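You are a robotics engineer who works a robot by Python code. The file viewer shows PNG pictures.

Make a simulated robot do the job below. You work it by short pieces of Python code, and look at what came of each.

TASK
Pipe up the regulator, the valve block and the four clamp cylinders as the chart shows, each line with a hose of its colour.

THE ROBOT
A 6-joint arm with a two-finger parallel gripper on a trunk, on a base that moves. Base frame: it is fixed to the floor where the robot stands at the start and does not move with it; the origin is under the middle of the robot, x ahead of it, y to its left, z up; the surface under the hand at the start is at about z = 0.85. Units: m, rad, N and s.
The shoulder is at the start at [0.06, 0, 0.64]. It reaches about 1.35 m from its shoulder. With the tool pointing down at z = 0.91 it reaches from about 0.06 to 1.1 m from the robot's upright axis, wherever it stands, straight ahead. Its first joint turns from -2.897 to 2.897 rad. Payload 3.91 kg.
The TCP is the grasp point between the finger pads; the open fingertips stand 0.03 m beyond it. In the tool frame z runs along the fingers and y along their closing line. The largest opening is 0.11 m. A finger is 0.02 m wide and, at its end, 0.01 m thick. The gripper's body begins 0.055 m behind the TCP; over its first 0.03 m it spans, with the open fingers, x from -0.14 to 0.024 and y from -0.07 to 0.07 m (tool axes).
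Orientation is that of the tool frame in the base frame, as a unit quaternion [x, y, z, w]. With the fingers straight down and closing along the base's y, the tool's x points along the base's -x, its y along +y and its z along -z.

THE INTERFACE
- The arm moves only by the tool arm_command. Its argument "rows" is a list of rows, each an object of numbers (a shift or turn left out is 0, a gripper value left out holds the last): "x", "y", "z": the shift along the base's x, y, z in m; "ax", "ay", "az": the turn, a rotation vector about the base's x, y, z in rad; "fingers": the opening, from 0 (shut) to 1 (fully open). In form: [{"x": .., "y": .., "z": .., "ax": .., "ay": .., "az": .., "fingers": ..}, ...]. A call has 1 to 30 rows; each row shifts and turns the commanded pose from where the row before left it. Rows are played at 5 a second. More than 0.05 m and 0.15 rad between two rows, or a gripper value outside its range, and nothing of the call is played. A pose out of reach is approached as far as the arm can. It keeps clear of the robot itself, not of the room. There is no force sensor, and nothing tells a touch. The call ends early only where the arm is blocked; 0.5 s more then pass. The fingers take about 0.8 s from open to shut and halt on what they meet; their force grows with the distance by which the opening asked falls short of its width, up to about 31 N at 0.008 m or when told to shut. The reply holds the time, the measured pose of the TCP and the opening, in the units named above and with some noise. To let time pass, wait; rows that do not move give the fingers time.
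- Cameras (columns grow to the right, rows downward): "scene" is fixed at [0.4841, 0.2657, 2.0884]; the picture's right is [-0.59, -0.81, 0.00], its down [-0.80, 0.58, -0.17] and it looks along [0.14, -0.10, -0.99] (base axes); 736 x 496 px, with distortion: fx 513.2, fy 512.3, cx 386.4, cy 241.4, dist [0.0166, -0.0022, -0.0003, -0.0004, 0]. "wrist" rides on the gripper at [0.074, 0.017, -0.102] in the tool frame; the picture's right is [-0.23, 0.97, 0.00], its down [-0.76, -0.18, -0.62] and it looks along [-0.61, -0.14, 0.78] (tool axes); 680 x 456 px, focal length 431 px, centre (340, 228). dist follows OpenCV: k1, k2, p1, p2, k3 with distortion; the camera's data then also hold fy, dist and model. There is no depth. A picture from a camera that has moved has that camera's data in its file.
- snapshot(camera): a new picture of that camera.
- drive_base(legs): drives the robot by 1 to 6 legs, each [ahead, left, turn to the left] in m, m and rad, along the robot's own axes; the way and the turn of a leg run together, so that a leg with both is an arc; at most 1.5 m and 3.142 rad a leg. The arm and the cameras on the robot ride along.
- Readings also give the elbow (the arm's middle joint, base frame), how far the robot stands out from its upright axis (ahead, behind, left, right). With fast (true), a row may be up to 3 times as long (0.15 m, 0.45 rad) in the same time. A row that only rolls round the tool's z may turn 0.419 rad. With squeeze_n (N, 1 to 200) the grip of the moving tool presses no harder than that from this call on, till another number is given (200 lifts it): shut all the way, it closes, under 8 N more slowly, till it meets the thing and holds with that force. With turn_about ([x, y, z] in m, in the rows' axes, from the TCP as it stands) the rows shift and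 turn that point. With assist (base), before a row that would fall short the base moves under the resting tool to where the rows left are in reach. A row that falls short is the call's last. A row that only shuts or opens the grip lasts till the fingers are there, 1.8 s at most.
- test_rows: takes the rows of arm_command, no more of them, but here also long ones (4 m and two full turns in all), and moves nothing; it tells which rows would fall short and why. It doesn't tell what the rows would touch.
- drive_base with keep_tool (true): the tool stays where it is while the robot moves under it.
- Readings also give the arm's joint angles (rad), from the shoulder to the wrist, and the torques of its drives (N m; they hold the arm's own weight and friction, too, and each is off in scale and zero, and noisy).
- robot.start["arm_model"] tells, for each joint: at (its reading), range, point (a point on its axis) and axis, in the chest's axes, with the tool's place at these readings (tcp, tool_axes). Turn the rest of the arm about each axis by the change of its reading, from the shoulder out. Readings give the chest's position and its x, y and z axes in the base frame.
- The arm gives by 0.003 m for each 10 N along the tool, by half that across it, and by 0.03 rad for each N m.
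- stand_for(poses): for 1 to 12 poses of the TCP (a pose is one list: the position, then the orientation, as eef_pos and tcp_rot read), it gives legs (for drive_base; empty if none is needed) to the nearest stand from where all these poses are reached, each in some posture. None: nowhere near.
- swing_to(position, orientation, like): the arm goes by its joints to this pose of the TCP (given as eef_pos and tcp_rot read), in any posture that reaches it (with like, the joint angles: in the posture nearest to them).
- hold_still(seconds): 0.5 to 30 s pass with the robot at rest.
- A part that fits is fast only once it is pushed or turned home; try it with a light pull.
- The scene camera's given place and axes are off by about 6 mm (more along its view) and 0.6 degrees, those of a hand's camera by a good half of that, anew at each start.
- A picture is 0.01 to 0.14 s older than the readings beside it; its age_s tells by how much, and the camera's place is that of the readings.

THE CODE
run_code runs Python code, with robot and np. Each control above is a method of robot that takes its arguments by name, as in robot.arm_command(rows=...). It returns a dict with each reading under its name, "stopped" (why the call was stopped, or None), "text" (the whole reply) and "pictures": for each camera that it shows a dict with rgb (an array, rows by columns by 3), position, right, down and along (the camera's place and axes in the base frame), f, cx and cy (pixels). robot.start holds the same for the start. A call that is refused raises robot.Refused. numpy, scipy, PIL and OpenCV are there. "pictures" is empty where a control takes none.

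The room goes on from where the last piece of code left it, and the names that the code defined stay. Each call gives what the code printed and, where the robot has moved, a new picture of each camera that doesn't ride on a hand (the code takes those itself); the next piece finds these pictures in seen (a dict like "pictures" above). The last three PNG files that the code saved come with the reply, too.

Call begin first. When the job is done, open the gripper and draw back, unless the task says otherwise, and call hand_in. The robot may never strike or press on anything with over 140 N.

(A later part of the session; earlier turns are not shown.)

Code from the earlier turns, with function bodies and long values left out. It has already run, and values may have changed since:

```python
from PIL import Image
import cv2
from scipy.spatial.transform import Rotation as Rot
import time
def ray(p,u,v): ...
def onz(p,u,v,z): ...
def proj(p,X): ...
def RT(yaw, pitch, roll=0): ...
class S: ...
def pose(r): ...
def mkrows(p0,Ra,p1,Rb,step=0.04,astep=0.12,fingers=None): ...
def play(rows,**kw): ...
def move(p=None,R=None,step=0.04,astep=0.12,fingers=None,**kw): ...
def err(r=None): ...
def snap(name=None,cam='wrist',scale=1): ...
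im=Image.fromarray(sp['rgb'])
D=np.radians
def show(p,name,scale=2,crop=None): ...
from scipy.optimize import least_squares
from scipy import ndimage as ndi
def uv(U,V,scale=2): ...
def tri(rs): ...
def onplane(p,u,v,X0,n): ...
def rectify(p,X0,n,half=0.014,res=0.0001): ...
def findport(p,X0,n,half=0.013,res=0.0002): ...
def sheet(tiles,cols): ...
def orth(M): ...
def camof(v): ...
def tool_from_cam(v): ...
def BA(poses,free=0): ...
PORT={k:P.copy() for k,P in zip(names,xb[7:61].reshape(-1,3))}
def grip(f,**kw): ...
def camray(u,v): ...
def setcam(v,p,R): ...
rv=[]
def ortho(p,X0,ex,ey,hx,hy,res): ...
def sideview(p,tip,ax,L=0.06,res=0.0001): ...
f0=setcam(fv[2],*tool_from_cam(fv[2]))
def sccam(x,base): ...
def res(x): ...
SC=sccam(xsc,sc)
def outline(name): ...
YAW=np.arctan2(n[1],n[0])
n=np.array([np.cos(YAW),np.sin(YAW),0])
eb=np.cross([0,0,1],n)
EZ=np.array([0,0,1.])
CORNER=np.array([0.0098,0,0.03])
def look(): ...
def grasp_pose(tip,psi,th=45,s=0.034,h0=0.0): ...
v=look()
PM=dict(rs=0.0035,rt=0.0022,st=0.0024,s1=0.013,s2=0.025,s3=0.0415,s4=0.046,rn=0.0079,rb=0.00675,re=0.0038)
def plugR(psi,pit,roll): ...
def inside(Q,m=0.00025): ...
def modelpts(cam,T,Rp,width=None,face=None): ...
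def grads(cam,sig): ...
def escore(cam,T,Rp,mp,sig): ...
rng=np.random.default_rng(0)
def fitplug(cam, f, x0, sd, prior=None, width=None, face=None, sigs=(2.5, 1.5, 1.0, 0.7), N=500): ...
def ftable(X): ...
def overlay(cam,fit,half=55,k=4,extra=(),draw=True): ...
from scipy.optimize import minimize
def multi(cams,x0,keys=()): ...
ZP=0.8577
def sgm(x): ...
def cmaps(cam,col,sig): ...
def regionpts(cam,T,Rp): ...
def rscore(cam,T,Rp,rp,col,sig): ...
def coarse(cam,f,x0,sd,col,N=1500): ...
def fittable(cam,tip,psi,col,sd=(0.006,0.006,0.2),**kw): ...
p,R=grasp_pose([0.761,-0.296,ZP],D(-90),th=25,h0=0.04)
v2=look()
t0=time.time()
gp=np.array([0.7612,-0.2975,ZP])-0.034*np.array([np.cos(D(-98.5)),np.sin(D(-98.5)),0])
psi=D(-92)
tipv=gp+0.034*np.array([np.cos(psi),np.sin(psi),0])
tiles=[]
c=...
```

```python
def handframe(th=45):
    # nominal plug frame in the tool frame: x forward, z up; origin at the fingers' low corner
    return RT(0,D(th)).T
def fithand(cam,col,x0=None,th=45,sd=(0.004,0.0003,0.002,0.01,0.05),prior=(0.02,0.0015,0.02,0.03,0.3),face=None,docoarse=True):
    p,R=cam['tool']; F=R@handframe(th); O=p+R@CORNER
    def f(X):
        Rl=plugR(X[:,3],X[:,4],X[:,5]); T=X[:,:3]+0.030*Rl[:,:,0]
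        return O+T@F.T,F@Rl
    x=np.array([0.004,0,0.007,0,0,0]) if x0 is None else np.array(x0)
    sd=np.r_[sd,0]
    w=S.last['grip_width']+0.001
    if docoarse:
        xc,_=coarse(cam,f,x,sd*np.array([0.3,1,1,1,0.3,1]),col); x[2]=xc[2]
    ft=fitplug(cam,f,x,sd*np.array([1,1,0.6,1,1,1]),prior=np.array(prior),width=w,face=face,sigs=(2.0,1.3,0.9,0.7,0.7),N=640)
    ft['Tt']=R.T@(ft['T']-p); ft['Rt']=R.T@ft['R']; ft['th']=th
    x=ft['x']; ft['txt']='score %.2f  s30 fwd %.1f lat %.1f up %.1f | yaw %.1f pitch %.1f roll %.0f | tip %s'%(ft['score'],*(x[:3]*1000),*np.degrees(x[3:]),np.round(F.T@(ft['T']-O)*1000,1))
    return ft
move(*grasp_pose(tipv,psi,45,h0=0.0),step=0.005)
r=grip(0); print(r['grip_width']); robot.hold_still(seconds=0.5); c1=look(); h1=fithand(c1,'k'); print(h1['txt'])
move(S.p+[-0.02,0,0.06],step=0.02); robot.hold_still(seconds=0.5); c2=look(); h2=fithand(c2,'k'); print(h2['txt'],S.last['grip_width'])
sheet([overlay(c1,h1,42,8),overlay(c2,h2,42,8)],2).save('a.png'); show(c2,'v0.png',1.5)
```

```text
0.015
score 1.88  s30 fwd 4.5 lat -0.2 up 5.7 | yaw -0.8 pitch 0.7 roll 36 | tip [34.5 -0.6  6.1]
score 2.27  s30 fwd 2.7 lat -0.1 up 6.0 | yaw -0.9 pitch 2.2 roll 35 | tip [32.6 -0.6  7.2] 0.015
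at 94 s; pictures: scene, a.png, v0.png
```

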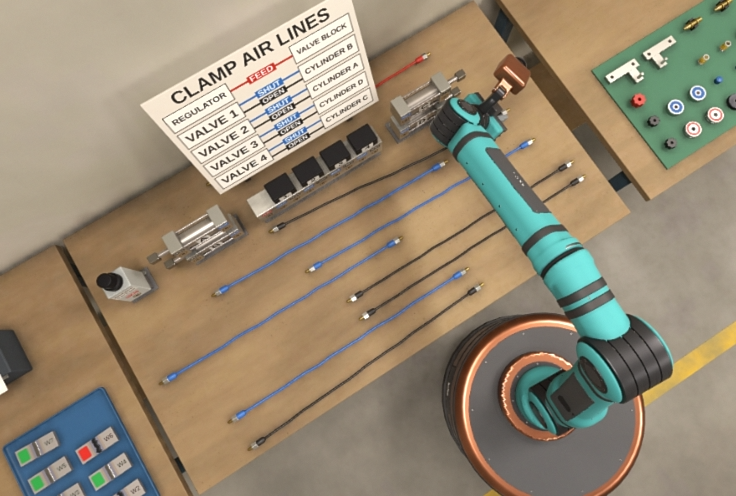

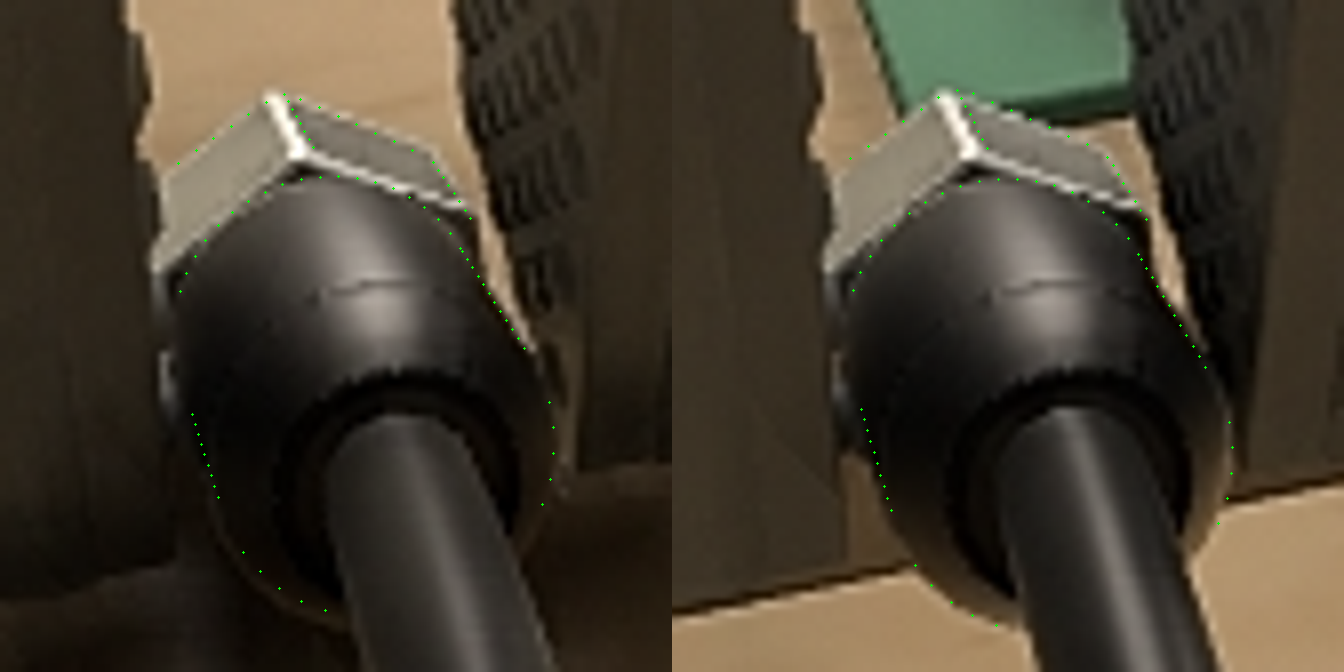

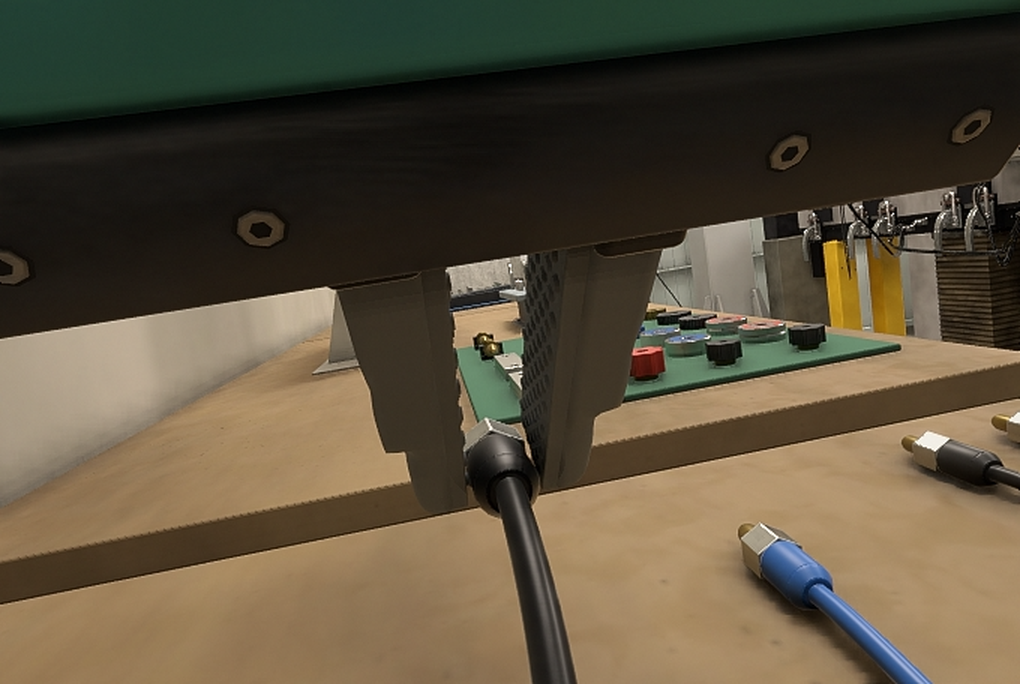

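```python
move([0.73,-0.25,1.08],step=0.03)
move([0.76,-0.12,1.3],step=0.03)
sp1=snap(None,'scene')
move([0.77,-0.06,1.47],step=0.025)
sp2=snap(None,'scene')
move([0.75,-0.06,1.60],step=0.02)
robot.hold_still(seconds=1.5)
c3=look(); h3=fithand(c3,'k'); print(h3['txt'],S.last['grip_width'],S.last['joint angles'])
sheet([sp1['rgb'],sp2['rgb']],2).save('a.png'); Image.fromarray(overlay(c3,h3,42,8)).save('b.png')
```

```text
score 2.62  s30 fwd 2.6 lat -0.1 up 6.1 | yaw -2.0 pitch 0.6 roll 33 | tip [32.6 -1.2  6.4] 0.015 [-0.063, 0.379, 0.0, 0.621, -0.904, 2.005, 1.206]
at 102 s; pictures: scene, a.png, b.png
```

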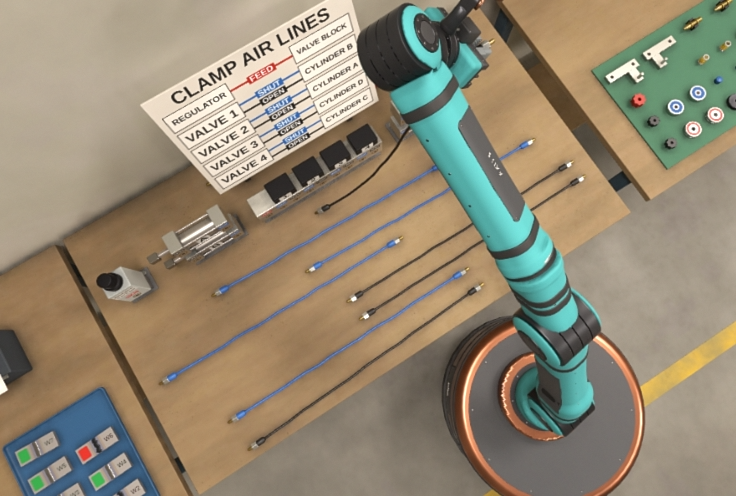

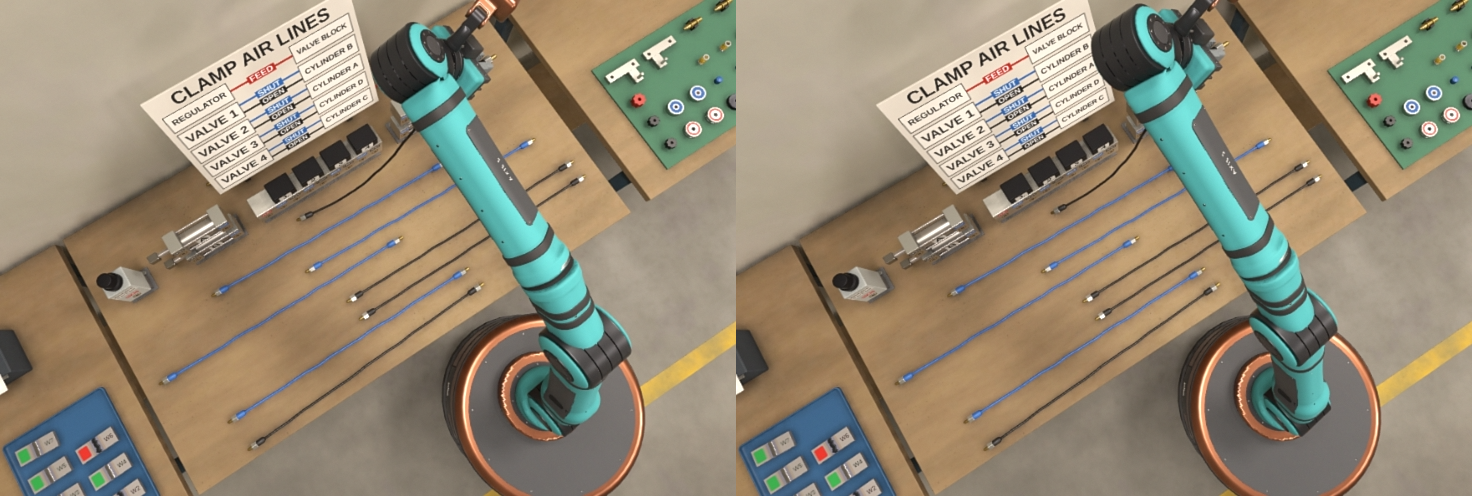

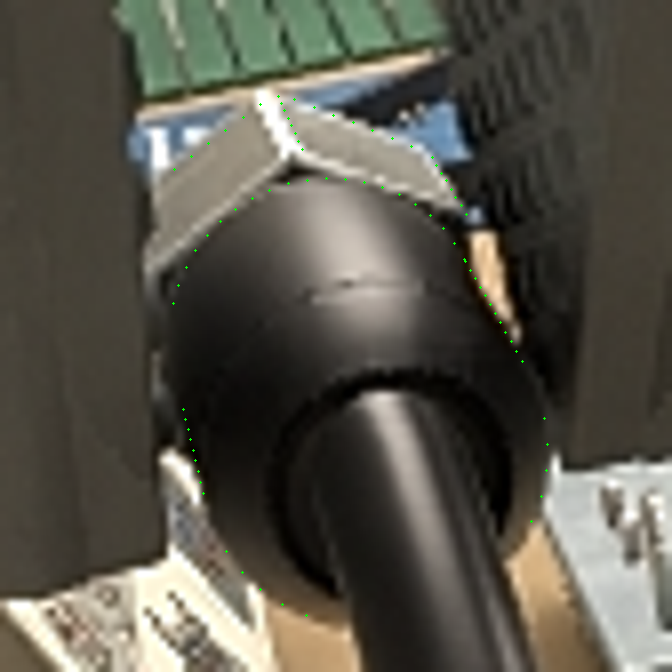

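```python
print(S.last['text']); print(err())
r=robot.arm_command(rows=[{'x':0.0}]); print(r['text']); print(r.keys())
```

```text
time: 100.2
eef_pos: [0.7597, -0.103, 1.3605]
tcp_rot: [0.662, 0.642, -0.273, 0.275]
grip_width: 0.015
joint angles: [-0.063, 0.379, 0.0, 0.621, -0.904, 2.005, 1.206]
joint torques: [-1.76, -38.58, -0.53, -17.87, -0.97, 0.11, 0.12]
elbow: [0.3213, 0.0166, 1.1724]
out of reach, approached as far as the arm can: row 1 (row 1: joint 5 at its end (1 is at the shoulder); short by 0.011 m and 0.017 rad)
joints allow a turn about the tool's z of: [1.047, -3.491]
robot x, y, heading: [-0.0003, -0.0024, 0.008]
stands out: [0.828, 0.305, 0.305, 0.305]
chest position: [0.0641, -0.0003, 0.6385]
chest axes: [[1.0, 0.0, -0.0045], [0.0, 1.0, -0.0001], [0.0045, 0.0001, 1.0]]
(array([   9.7,  -43. , -239.5]), array([-0.602 , -0.7593,  0.5651]))
time: 102.1
eef_pos: [0.7595, -0.103, 1.3606]
tcp_rot: [0.662, 0.642, -0.273, 0.275]
grip_width: 0.015
joint angles: [-0.063, 0.377, 0.0, 0.621, -0.904, 2.005, 1.206]
joint torques: [-0.89, -38.89, -0.3, -17.03, -0.93, 0.02, 0.19]
elbow: [0.3213, 0.0166, 1.1724]
joints allow a turn about the tool's z of: [1.047, -3.491]
robot x, y, heading: [-0.0003, -0.0024, 0.008]
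stands out: [0.828, 0.305, 0.305, 0.305]
chest position: [0.064, -0.0003, 0.6385]
chest axes: [[1.0, 0.0, -0.0045], [0.0, 1.0, -0.0001], [0.0045, 0.0001, 1.0]]
dict_keys(['stopped', 'text', 'time', 'eef_pos', 'tcp_rot', 'grip_width', 'joint angles', 'joint torques', 'elbow', "joints allow a turn about the tool's z of", 'robot x, y, heading', 'stands out', 'chest position', 'chest axes', 'pictures'])
at 102 s; pictures: scene
```

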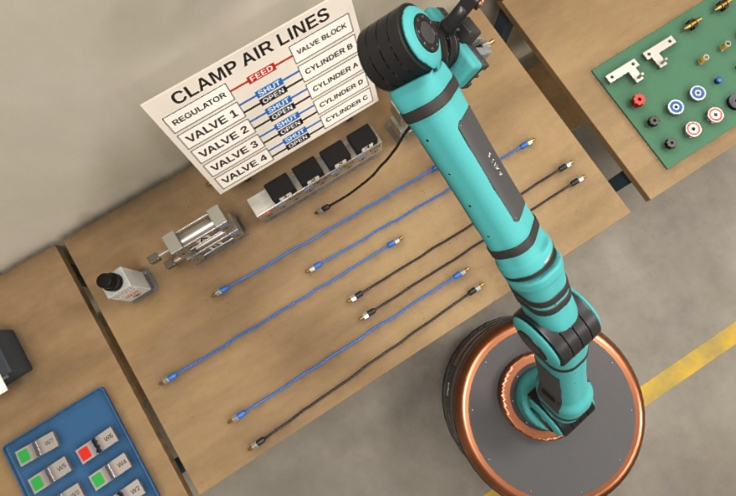

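```python
def resync():
    S.p,S.R=pose(S.last); S.N=1
resync()
def play(rows,**kw):
    for i in range(0,len(rows),30):
        r=robot.arm_command(rows=rows[i:i+30],**kw); S.last=r
        if r['stopped'] or 'out of reach' in r['text'] or 'short' in r['text']:
            print('STOPPED',r['text']); resync(); raise RuntimeError('stopped: '+str(r['stopped']))
    return r
def filt():
    p,R=pose(S.last); e=p-S.p
    if np.linalg.norm(e)>0.008: print('large pose error',e); return
    if S.N>=12: return
    g=1/(S.N+1); S.N+=1
    S.p=S.p+g*e; S.R=Rot.from_rotvec(g*Rot.from_matrix(R@S.R.T).as_rotvec()).as_matrix()@S.R
def reach(wps):
    rows=[];p,R=S.p,S.R
    for q,Q in wps:
        rows+=mkrows(p,R,q,Q,0.5,0.5); p,R=np.array(q,float),Q
    return robot.test_rows(rows=rows)['text']
def path(wps,step=0.03,astep=0.1,test=True,free=True,**kw):
    wps=[(np.array(q,float),S.R if Q is None else Q) for q,Q in wps]
    if test:
        t_=reach(wps)
        if 'every row is in reach' not in t_: raise RuntimeError(t_)
    rows=[];p,R=S.p,S.R
    for q,Q in wps: rows+=mkrows(p,R,q,Q,step,astep); p,R=q,Q
    r=play(rows,**kw); S.p=p.copy();S.R=R.copy()
    if free: filt()
    return r
Rsv=np.array([[0,0,1],[1,0,0],[0,1,0.]])
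for wps in ([([0.74,-0.08,1.38],RT(D(-45),D(65))),([0.74,-0.03,1.62],RT(D(-10),D(75)))],
            [([0.74,-0.08,1.38],RT(D(-45),D(65))),([0.74,-0.03,1.62],RT(D(-10),D(75))),([0.62,0.2,1.72],Rsv)]):
    print(reach(wps))
```

```text
every row is in reach
would fall short: row 5, 6, 7, 8 (row 5: the arm is stretched; short by 0.024 m and 0.122 rad; no clear posture reaches the last pose from here; with assist the robot looks for a place from which the rows are in reach)
at 102 s; pictures: scene
```

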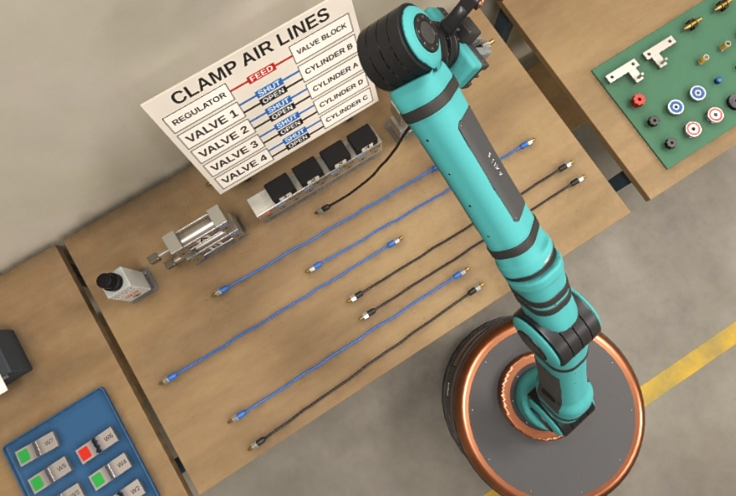

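```python
path([([0.74,-0.08,1.38],RT(D(-45),D(65))),([0.74,-0.03,1.62],RT(D(-10),D(75)))],step=0.02)
robot.hold_still(seconds=1.0)
sp1=snap(None,'scene')
path([([0.62,0.2,1.74],Rsv)],step=0.02)
robot.hold_still(seconds=2.0)
c4=look(); sp2=snap(None,'scene'); print(S.last['joint angles'])
w=dict(SC); w['rgb']=sp2['rgb']; F=S.R@handframe(45)
im=ortho(w,S.p+S.R@CORNER,F[:,0],F[:,2],0.06,0.05,0.0001)
Image.fromarray(im).save('b.png'); Image.fromarray(sp1['rgb']).save('a.png')
```

```text
Traceback (most recent call last):
  File "code24", line 5, in <module>
    path([([0.62,0.2,1.74],Rsv)],step=0.02)
    ~~~~^^^^^^^^^^^^^^^^^^^^^^^^^^^^^^^^^^^
  File "code23", line 26, in path
    if 'every row is in reach' not in t_: raise RuntimeError(t_)
                                          ^^^^^^^^^^^^^^^^^^^^^^
RuntimeError: would fall short: row 1, 2, 3, 4 (row 1: the arm is stretched; short by 0.048 m and 0.262 rad; no clear posture reaches the last pose from here; with assist the robot looks for a place from which the rows are in reach)
at 110 s; pictures: scene
```

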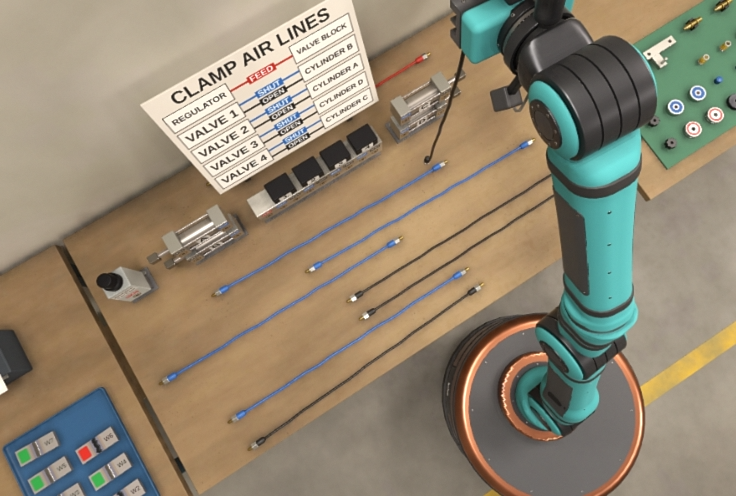

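```python
print(S.last['joint angles'])
path([([0.60,0.15,1.62],RT(0,D(88))),([0.58,0.26,1.64],Rsv)],step=0.02)
robot.hold_still(seconds=2.0)
c4=look(); sp2=snap(None,'scene'); print(S.last['joint angles'])
w=dict(SC); w['rgb']=sp2['rgb']; F=S.R@handframe(45)
im=ortho(w,S.p+S.R@CORNER,F[:,0],F[:,2],0.06,0.045,0.0001)
Image.fromarray(im).save('b.png')
```

```text
[-0.01, 0.309, 0.0, 0.257, -0.188, 1.274, 0.106]
[-0.696, -0.014, 0.0, 0.834, -0.887, 0.974, 2.168]
at 121 s; pictures: scene, b.png
```

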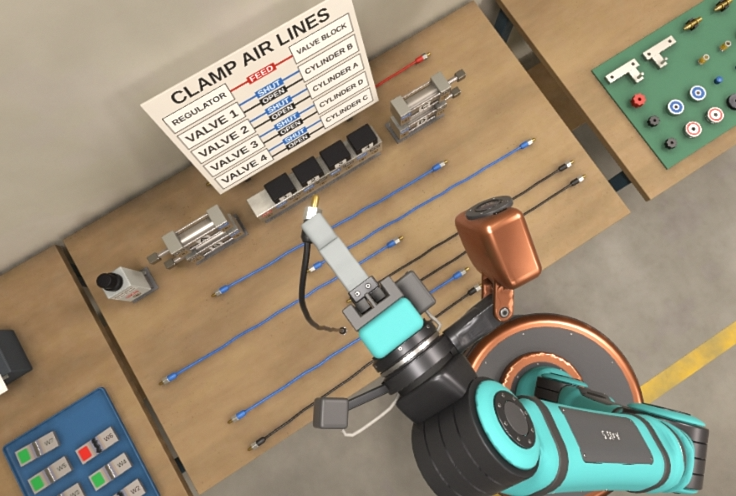

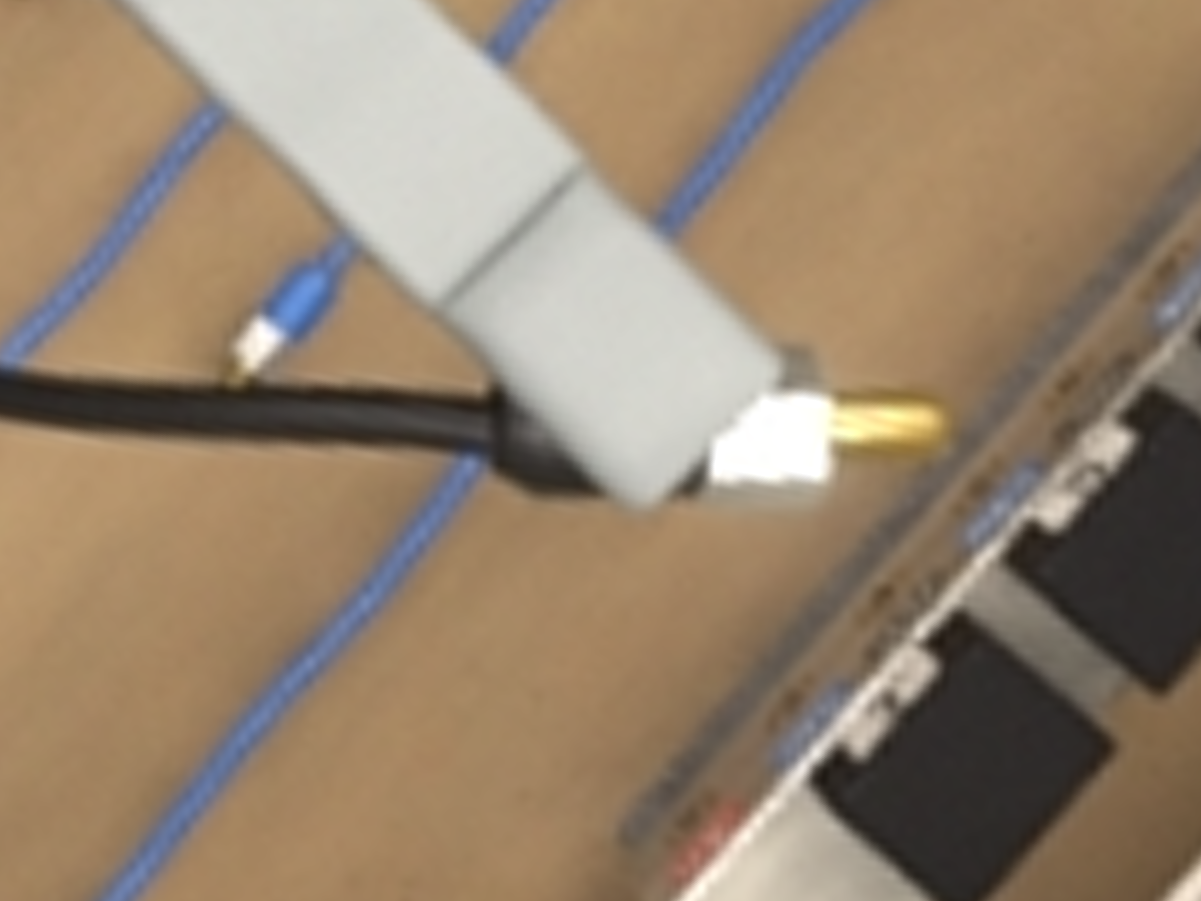

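```python
path([([0.66,0.1,1.60],RT(0,D(80))),([0.80,-0.30,1.52],RT(D(15),D(58)))],step=0.025)
robot.hold_still(seconds=3.0)
sp1=snap(None,'scene')
path([([0.80,-0.31,1.45],RT(D(25),D(50))),([0.80,-0.26,1.39],RT(D(30),D(45)))],step=0.01)
sp2=snap(None,'scene')
path([([0.79,-0.10,1.20],RT(D(35),D(45)))],step=0.02)
sp3=snap(None,'scene')
path([([0.77,0.08,0.99],RT(D(15),D(45)))],step=0.02)
sheet([s_['rgb'][0:300,300:736] for s_ in (sp1,sp2,sp3)],3).save('a.png')
```

```text
Traceback (most recent call last):
  File "code26", line 2, in <module>
    path([([0.66,0.1,1.60],RT(0,D(80))),([0.80,-0.30,1.52],RT(D(15),D(58)))],step=0.025)
    ~~~~^^^^^^^^^^^^^^^^^^^^^^^^^^^^^^^^^^^^^^^^^^^^^^^^^^^^^^^^^^^^^^^^^^^^^^^^^^^^^^^^
  File "code23", line 26, in path
    if 'every row is in reach' not in t_: raise RuntimeError(t_)
                                          ^^^^^^^^^^^^^^^^^^^^^^
RuntimeError: would fall short: row 5 (row 5: the arm is stretched; short by 0.117 m and 0.122 rad; no clear posture reaches the last pose from here; it does with the base 0.212 m ahead and -0.212 to the left; with assist the robot looks for a place from which the rows are in reach)
at 121 s; pictures: scene
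```

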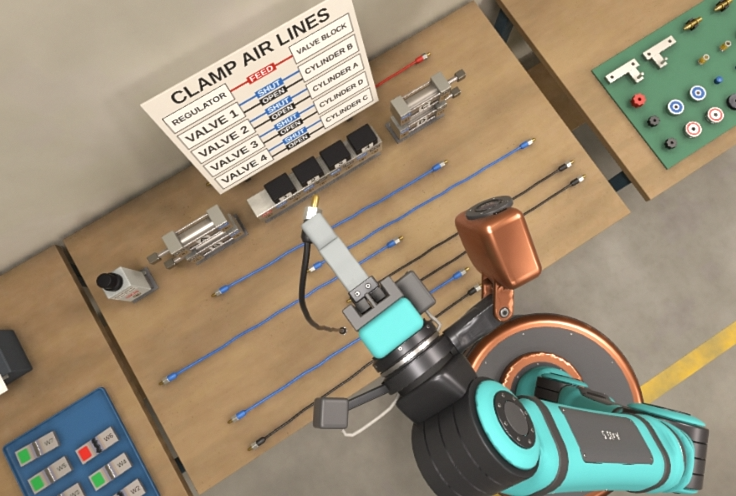

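```python
print(onz(SC,428,159,1.02))
wps=[([0.66,0.1,1.60],RT(0,D(88))),([0.76,-0.33,1.54],RT(D(0),D(90))),([0.76,-0.34,1.46],RT(D(5),D(85))),([0.77,-0.27,1.38],RT(D(20),D(68))),([0.78,-0.10,1.20],RT(D(35),D(45))),([0.77,0.08,0.99],RT(D(15),D(45)))]
print(reach(wps))
path(wps[:2],step=0.025)
robot.hold_still(seconds=3.0)
sp1=snap(None,'scene')
path(wps[2:4],step=0.012)
sp2=snap(None,'scene')
path(wps[4:5],step=0.02)
sp3=snap(None,'scene')
path(wps[5:],step=0.02)
sheet([s_['rgb'][0:300,300:736] for s_ in (sp1,sp2,sp3)],3).save('a.png')
```

```text
[ 0.7399 -0.033   1.02  ]
every row is in reach
at 144 s; pictures: scene, a.png
```

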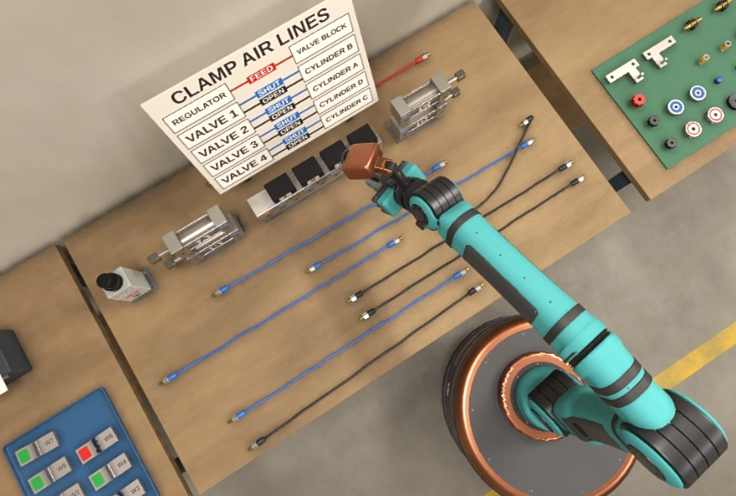

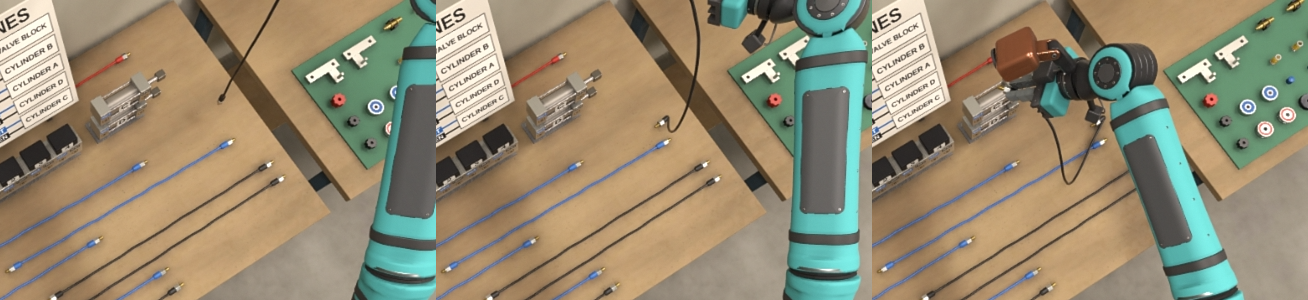

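```python
PM.update(re=0.0047)
# label landmarks
def rect(p,X0,hx,hy,res=0.00025): return ortho(p,X0,-eb,EZ,hx,hy,res)
LAB={};tiles=[]
src={'DS':12,'CS':0,'DO':12,'CO':0,'V4O':0,'F':7,'BS':7,'AS':2,'BO':3,'REG':4,'AO':None,'V1S':7,'V1O':7,'V2S':10,'V2O':10,'V3S':10,'V3O':10,'V4S':10}
for k,i in src.items():
    if i is None: continue
    X=PORT[k]+EZ*0.0225
    LAB[k]=(X,rect(rv[i],X,0.0125,0.0055)); tiles.append(rect(rv[i],X,0.02,0.012))
LAB['AO']=(PORT['AO']+EZ*0.0225,LAB['BO'][1])
sheet(tiles,6).save('b.png')
def findlabel(p,k,m=0.006,res=0.00025):
    X0,T=LAB[k]
    if (X0-p['position'])@p['along']<0.05: return None
    u,v=proj(p,X0)
    if not(20<u<660 and 10<v<446): return None
    im=rect(p,X0,0.0125+m,0.0055+m)
    c=cv2.matchTemplate(cv2.GaussianBlur(im[...,:2].mean(-1).astype(np.float32),(0,0),1),cv2.GaussianBlur(T[...,:2].mean(-1).astype(np.float32),(0,0),1),cv2.TM_CCOEFF_NORMED)
    j,i=np.unravel_index(np.argmax(c),c.shape)
    if not(0<j<c.shape[0]-1 and 0<i<c.shape[1]-1): return None
    di=0.5*(c[j,i-1]-c[j,i+1])/(c[j,i-1]-2*c[j,i]+c[j,i+1]); dj=0.5*(c[j-1,i]-c[j+1,i])/(c[j-1,i]-2*c[j,i]+c[j+1,i])
    Xc=X0-eb*((i+di)*res-m)-EZ*((j+dj)*res-m)
    return proj(p,Xc),float(c[j,i]),Xc
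USED=set()
def localize(cam,sp=0.002,sr=0.004,half=0.012):
    c=cam; p0,R0_=cam['tool']
    for it in range(2):
        L=[]
        for k,X in PORT.items():
            if np.linalg.norm(X-c['position'])>0.42: continue
            f=None if k in USED else findport(c,X,n,half=half if it==0 else 0.008)
            if f and f[1]>0.86: L.append((k,X,f[0]))
            f=findlabel(c,k,m=0.006 if it==0 else 0.002)
            if f and f[1]>0.86: L.append((k+'*',LAB[k][0],f[0]))
        if not L: c=dict(cam); c['lm']=[]; c['rms']=9; return c
        X=np.array([l[1] for l in L]);Q=np.array([l[2] for l in L])
        def mk(x): return setcam(cam,p0+x[:3],Rot.from_rotvec(x[3:]).as_matrix()@R0_)
        def res(x): return np.r_[(proj(mk(x),X)-Q).ravel()/0.2,x[:3]/sp,x[3:]/sr]
        o=least_squares(res,np.zeros(6),x_scale=0.001,loss='soft_l1',f_scale=1.5); c=mk(o.x)
    c['lm']=[l[0] for l in L]; c['rms']=float(np.sqrt(np.mean((proj(c,X)-Q)**2))); c['dx']=o.x
    return c
_mp=modelpts
def modelpts(cam,T,Rp,width=None,face=None):
    pts,tan,wt=_mp(cam,T,Rp,width,face)
    c=Rp.T@(cam['position']-T); az=np.arctan2(c[2],c[1]); fs=np.hypot(c[1],c[2])/np.linalg.norm(c+[0.025,0,0])
    if fs<0.6 and c[0]<0 and len(pts):
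        internal=(np.abs(tan[:,0])>0.999)&(pts[:,0]<-0.013)&(pts[:,0]>-0.025)&(np.cos(np.arctan2(pts[:,2],pts[:,1])-az)>0.8)
        wt=np.where(internal,0.01,wt)
        a=az+D(np.linspace(-100,100,21))
        pts=np.r_[pts,np.c_[np.full(21,-PM['s4']),PM['re']*np.cos(a),PM['re']*np.sin(a)]]; tan=np.r_[tan,np.c_[0*a,-np.sin(a),np.cos(a)]]; wt=np.r_[wt,np.full(21,1.0)]
    return pts,tan,wt
def ins_pose(port,Tt,Rt,gap,th=45,off=(0,0)):
    # tool pose that puts the plug's tip 'gap' before the face; plug pitch is taken out
    ax=handframe(th).T@Rt[:,0]; pit=np.arctan2(ax[2],ax[0])
    R=RT(YAW,D(th)-pit)
    return PORT[port]-n*gap+eb*off[0]+EZ*off[1]-R@Tt,R
HP=dict(sd=(0.003,0.0002,0.002,0.003,0.04),prior=(0.02,0.0006,0.02,0.008,0.2))
path([ins_pose('V3O',h3['Tt'],h3['Rt'],0.04,off=(0,0.03))],step=0.02)
path([ins_pose('V3O',h3['Tt'],h3['Rt'],0.035)],step=0.01); robot.hold_still(seconds=0.5)
c=localize(look()); print(c['lm'],c['rms'],c['dx']*1000)
h=fithand(c,'k',**HP); print(h['txt'])
for cc in (c1,c2,c3,c4): print(fithand(cc,'k',**HP)['txt'])
Image.fromarray(overlay(c,h,42,8,extra=[(PORT['V3O'],'red')])).save('a.png'); show(c,'v0.png',1.5)
```

```text
['DS*', 'V4O*', 'V2S*', 'V2O*'] 0.021368417941304427 [ 0.6995  0.1345  0.8361 -0.8577 -0.1676 -0.4077]
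score 2.14  s30 fwd 3.5 lat -0.2 up 5.7 | yaw -0.1 pitch 2.0 roll 33 | tip [33.5 -0.3  6.8]
score 1.89  s30 fwd -0.5 lat 0.4 up 7.1 | yaw -0.7 pitch 0.1 roll 36 | tip [29.5  0.1  7.1]
score 2.18  s30 fwd 1.0 lat 0.3 up 6.7 | yaw -0.6 pitch 0.6 roll 39 | tip [31.  -0.   7.1]
score 2.44  s30 fwd 3.6 lat -0.2 up 5.8 | yaw -0.6 pitch 2.4 roll 34 | tip [33.6 -0.4  7. ]
score 2.34  s30 fwd 0.7 lat 0.1 up 6.8 | yaw -0.8 pitch -0.4 roll -27 | tip [30.7 -0.3  6.6]
at 147 s; pictures: scene, b.png, a.png, v0.png
```

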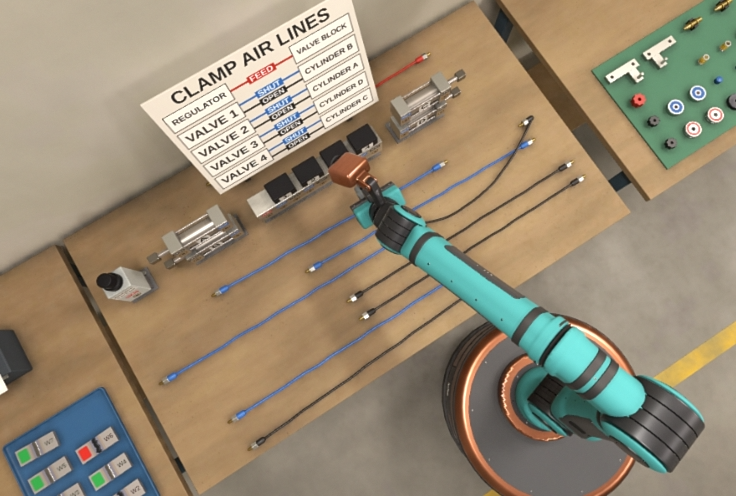

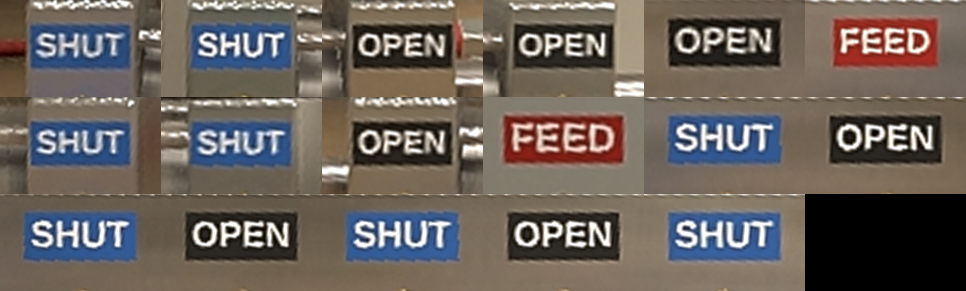

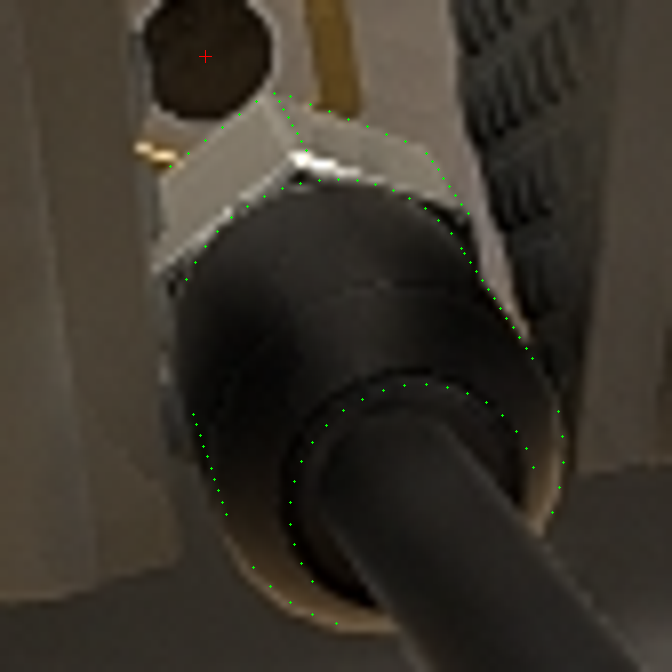

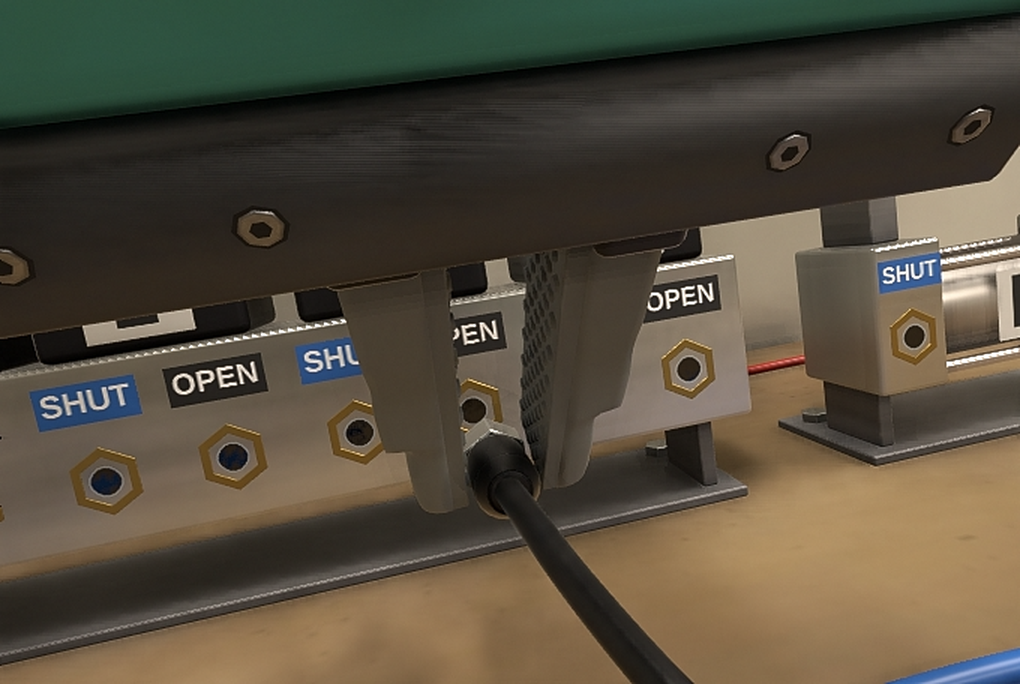

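```python
def findport(p,X0,n,half=0.013,res=0.0002):
    if (X0-p['position'])@p['along']<0.05: return None
    u,v=proj(p,X0)
    if not(10<u<670 and 10<v<446): return None
    im,q,X=rectify(p,X0,n,half,res)
    g=im.astype(np.float32)[...,:2].mean(-1)
    k=int(round(0.0056/res)); yy,xx=np.mgrid[-k:k+1,-k:k+1]; rr=np.hypot(xx,yy)*res
    T=ndi.gaussian_filter((rr>0.004).astype(np.float32),0.0002/res); M=(rr<0.0055).astype(np.float32)
    c=cv2.matchTemplate(g,T,cv2.TM_CCOEFF_NORMED,mask=M); c[~np.isfinite(c)]=0
    j,i=np.unravel_index(np.argmax(c),c.shape)
    if not(0<j<c.shape[0]-1 and 0<i<c.shape[1]-1): return None
    di=0.5*(c[j,i-1]-c[j,i+1])/(c[j,i-1]-2*c[j,i]+c[j,i+1]); dj=0.5*(c[j-1,i]-c[j+1,i])/(c[j-1,i]-2*c[j,i]+c[j+1,i])
    Xc=np.array([ndi.map_coordinates(X[...,a],[[j+k+dj],[i+k+di]],order=1)[0] for a in range(3)])
    return proj(p,Xc),float(c[j,i]),Xc
def mkhand(fwd,lat,up,pit,th=45):
    F=handframe(th); return CORNER+F@np.array([fwd,lat,up])*0.001, F@plugR(np.array([0.]),np.array([D(pit)]),np.array([0.]))[0]
def tipstate(c,port,Tt):
    p,R=c['tool']; d=p+R@Tt-PORT[port]; return np.array([d@n,d@eb,d[2]])*1000
def adopt(c):
    S.p,S.R=c['tool'][0].copy(),c['tool'][1].copy(); S.N=12
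def loc(wait=0.5):
    if wait: S.last=robot.hold_still(seconds=wait)
    return localize(look())
Tt,Rt=mkhand(32.3,-0.1,6.8,0.7); port='V3O'
c=loc(); print(c['lm'],c['rms'],c['dx']*1000); adopt(c)
move(*ins_pose(port,Tt,Rt,0.004),step=0.006); c=loc(); print(c['lm'],c['rms'],tipstate(c,port,Tt)); adopt(c)
move(*ins_pose(port,Tt,Rt,0.002),step=0.002); c=loc(); print(c['rms'],tipstate(c,port,Tt),S.last['joint torques']); cfree=c
for dep in (0,2,4,6,8,10,12):
    move(*ins_pose(port,Tt,Rt,-dep*0.001),step=0.001); c=loc(); st=tipstate(c,port,Tt); print(dep,round(c['rms'],2),st,S.last['joint torques'])
    if dep-st[0]>2.5: break
h=fithand(c,'k',**HP); print(h['txt'])
sheet([overlay(cfree,h3|{'T':cfree['tool'][0]+cfree['tool'][1]@Tt,'R':cfree['tool'][1]@Rt},42,8,draw=False),overlay(c,h,42,8)],2).save('a.png')
```

```text
['DS', 'DS*', 'V4O', 'V4O*', 'V2S', 'V2S*', 'V2O', 'V2O*', 'V3S', 'V3O'] 0.05514170315832729 [ 0.6375  0.1086  1.0103 -0.8332  1.6557 -0.3354]
['DS', 'DS*', 'V4O', 'V4O*', 'V2S', 'V2O', 'V2O*', 'V3S', 'V3S*'] 0.05451320243312897 [-3.9748 -0.4922  0.3226]
0.05110076954796219 [-1.6328  0.333  -0.1826] [-1.26, -27.72, -0.48, -22.33, -0.2, -0.47, 0.2]
0 0.05 [-0.0796  0.2571  0.0568] [-2.06, -28.12, 0.08, -22.47, -0.24, -0.54, 0.24]
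2 0.05 [ 1.5432 -0.0406  0.3095] [-0.88, -26.26, -0.1, -21.04, -0.13, -0.42, 0.2]
4 0.05 [ 2.9813 -0.057   0.2947] [-0.77, -25.1, -0.26, -22.82, -0.23, -0.79, 0.27]
6 0.06 [ 4.9691 -0.0635  0.2946] [-1.29, -25.12, 0.12, -22.72, -0.31, -0.77, 0.24]
8 0.08 [ 6.2538 -0.0778  0.3216] [0.61, -24.82, -0.31, -22.88, -0.27, -0.86, 0.18]
10 0.08 [ 7.235  -0.0797  0.3278] [0.27, -24.15, -0.07, -24.47, -0.56, -1.5, 0.23]
score 2.36  s30 fwd 3.5 lat -0.2 up 5.8 | yaw -0.2 pitch 2.7 roll 27 | tip [33.5 -0.3  7.2]
at 159 s; pictures: scene, a.png
```

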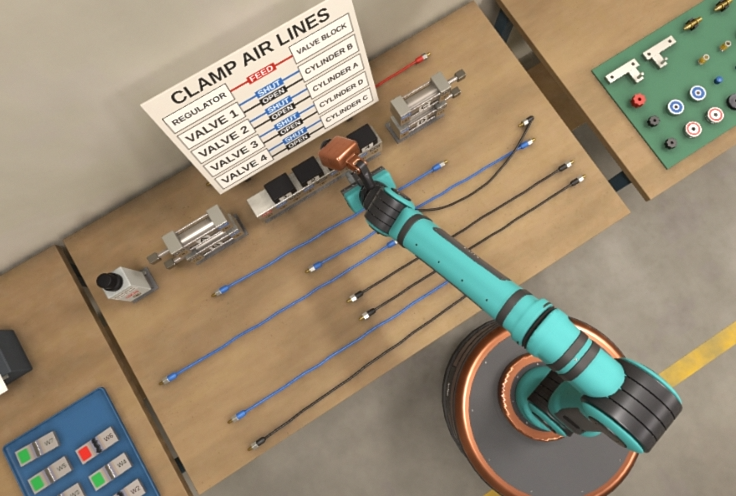

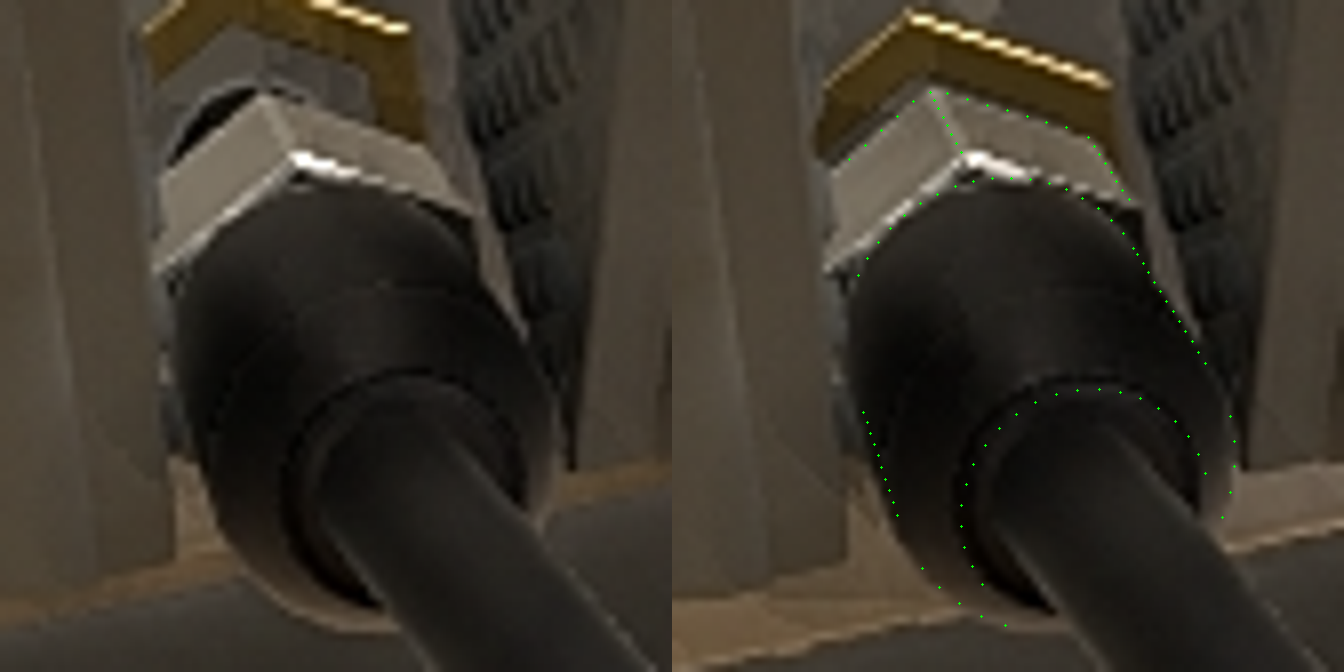

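```python
tiles=[]
for dep in (11.5,13,14.5,16,17.5):
    move(*ins_pose(port,Tt,Rt,-dep*0.001),step=0.001); c=loc(); st=tipstate(c,port,Tt); print(dep,round(c['rms'],2),st,S.last['joint torques'],S.last['grip_width'])
    tiles.append(overlay(c,{'T':c['tool'][0]+c['tool'][1]@Tt,'R':c['tool'][1]@Rt},42,5,draw=False))
    if dep-st[0]>6: break
h=fithand(c,'k',**HP); print(h['txt'])
sheet(tiles,3).save('a.png')
```

```text
11.5 0.09 [ 7.8053 -0.0866  0.3373] [0.99, -23.82, -0.02, -25.86, -0.63, -2.01, 0.23] 0.0149
13 0.08 [ 8.2762 -0.0963  0.305 ] [1.93, -22.62, -0.25, -24.26, -0.64, -2.0, 0.18] 0.0149
14.5 0.1 [ 8.8544 -0.0923  0.3344] [1.24, -24.01, -0.56, -27.07, -0.85, -2.75, 0.22] 0.0149
16 0.09 [12.174  -0.0985  0.3535] [1.13, -26.04, -0.23, -25.69, -0.78, -2.12, 0.19] 0.0149
17.5 0.1 [12.7639 -0.104   0.353 ] [1.49, -25.88, -0.08, -27.18, -0.92, -2.3, 0.23] 0.0149
score 2.40  s30 fwd 3.6 lat -0.2 up 5.7 | yaw -0.1 pitch 2.5 roll -31 | tip [33.6 -0.3  7.1]
at 164 s; pictures: scene, a.png
```

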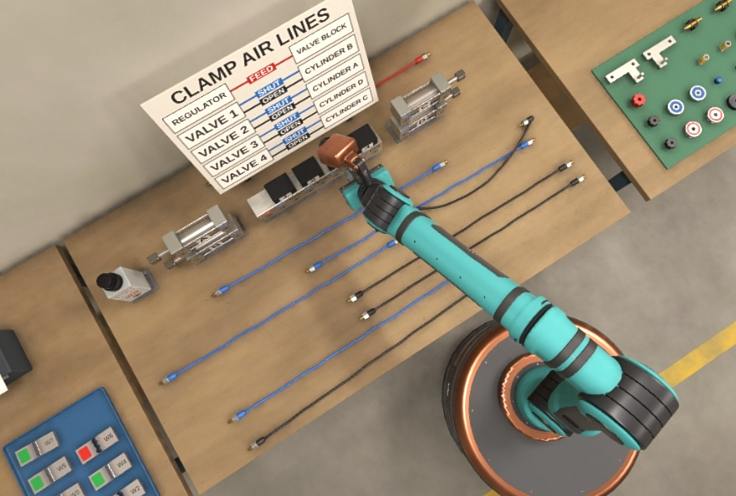

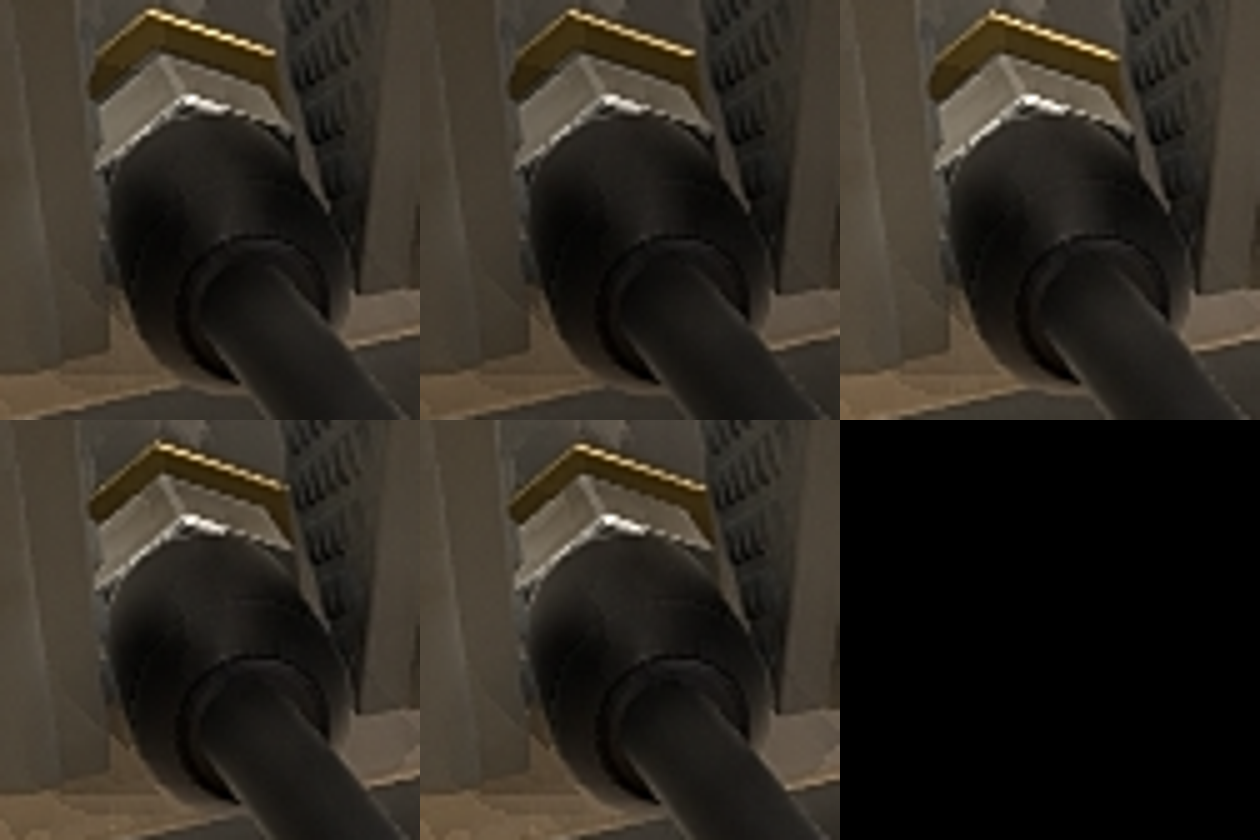

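```python
for dep in (19,20.5,16,13,11,9.5,12.8):
    move(*ins_pose(port,Tt,Rt,-dep*0.001),step=0.0015); c=loc(); st=tipstate(c,port,Tt); print(dep,round(c['rms'],2),st,S.last['joint torques'],S.last['grip_width'])
h=fithand(c,'k',**HP); print(h['txt'])
Image.fromarray(overlay(c,h,42,6)).save('a.png')
```

```text
19 0.11 [12.8076 -0.1102  0.356 ] [2.44, -24.25, 0.11, -29.94, -1.05, -3.41, 0.19] 0.0149
20.5 0.12 [12.822  -0.112   0.3356] [3.2, -21.73, -0.46, -29.22, -1.15, -3.54, 0.24] 0.0149
16 0.07 [12.7549 -0.1158  0.3438] [1.19, -25.02, -0.14, -22.73, -0.57, -1.35, 0.21] 0.0149
13 0.06 [12.6866 -0.1137  0.3372] [-0.16, -27.55, 0.21, -21.62, -0.28, -0.47, 0.14] 0.0149
11 0.05 [12.564  -0.0999  0.306 ] [-1.24, -28.52, -0.41, -18.64, -0.17, 0.7, 0.3] 0.0149
9.5 0.07 [12.4661 -0.1026  0.2706] [-1.87, -28.77, 0.06, -16.62, 0.23, 1.65, 0.26] 0.0149
12.8 0.05 [12.4853 -0.1154  0.2834] [-1.87, -27.58, -0.18, -20.23, -0.02, 0.25, 0.18] 0.0149
score 2.33  s30 fwd 3.9 lat -0.2 up 5.7 | yaw -0.2 pitch 3.0 roll 28 | tip [33.9 -0.3  7.2]
at 172 s; pictures: scene, a.png
```

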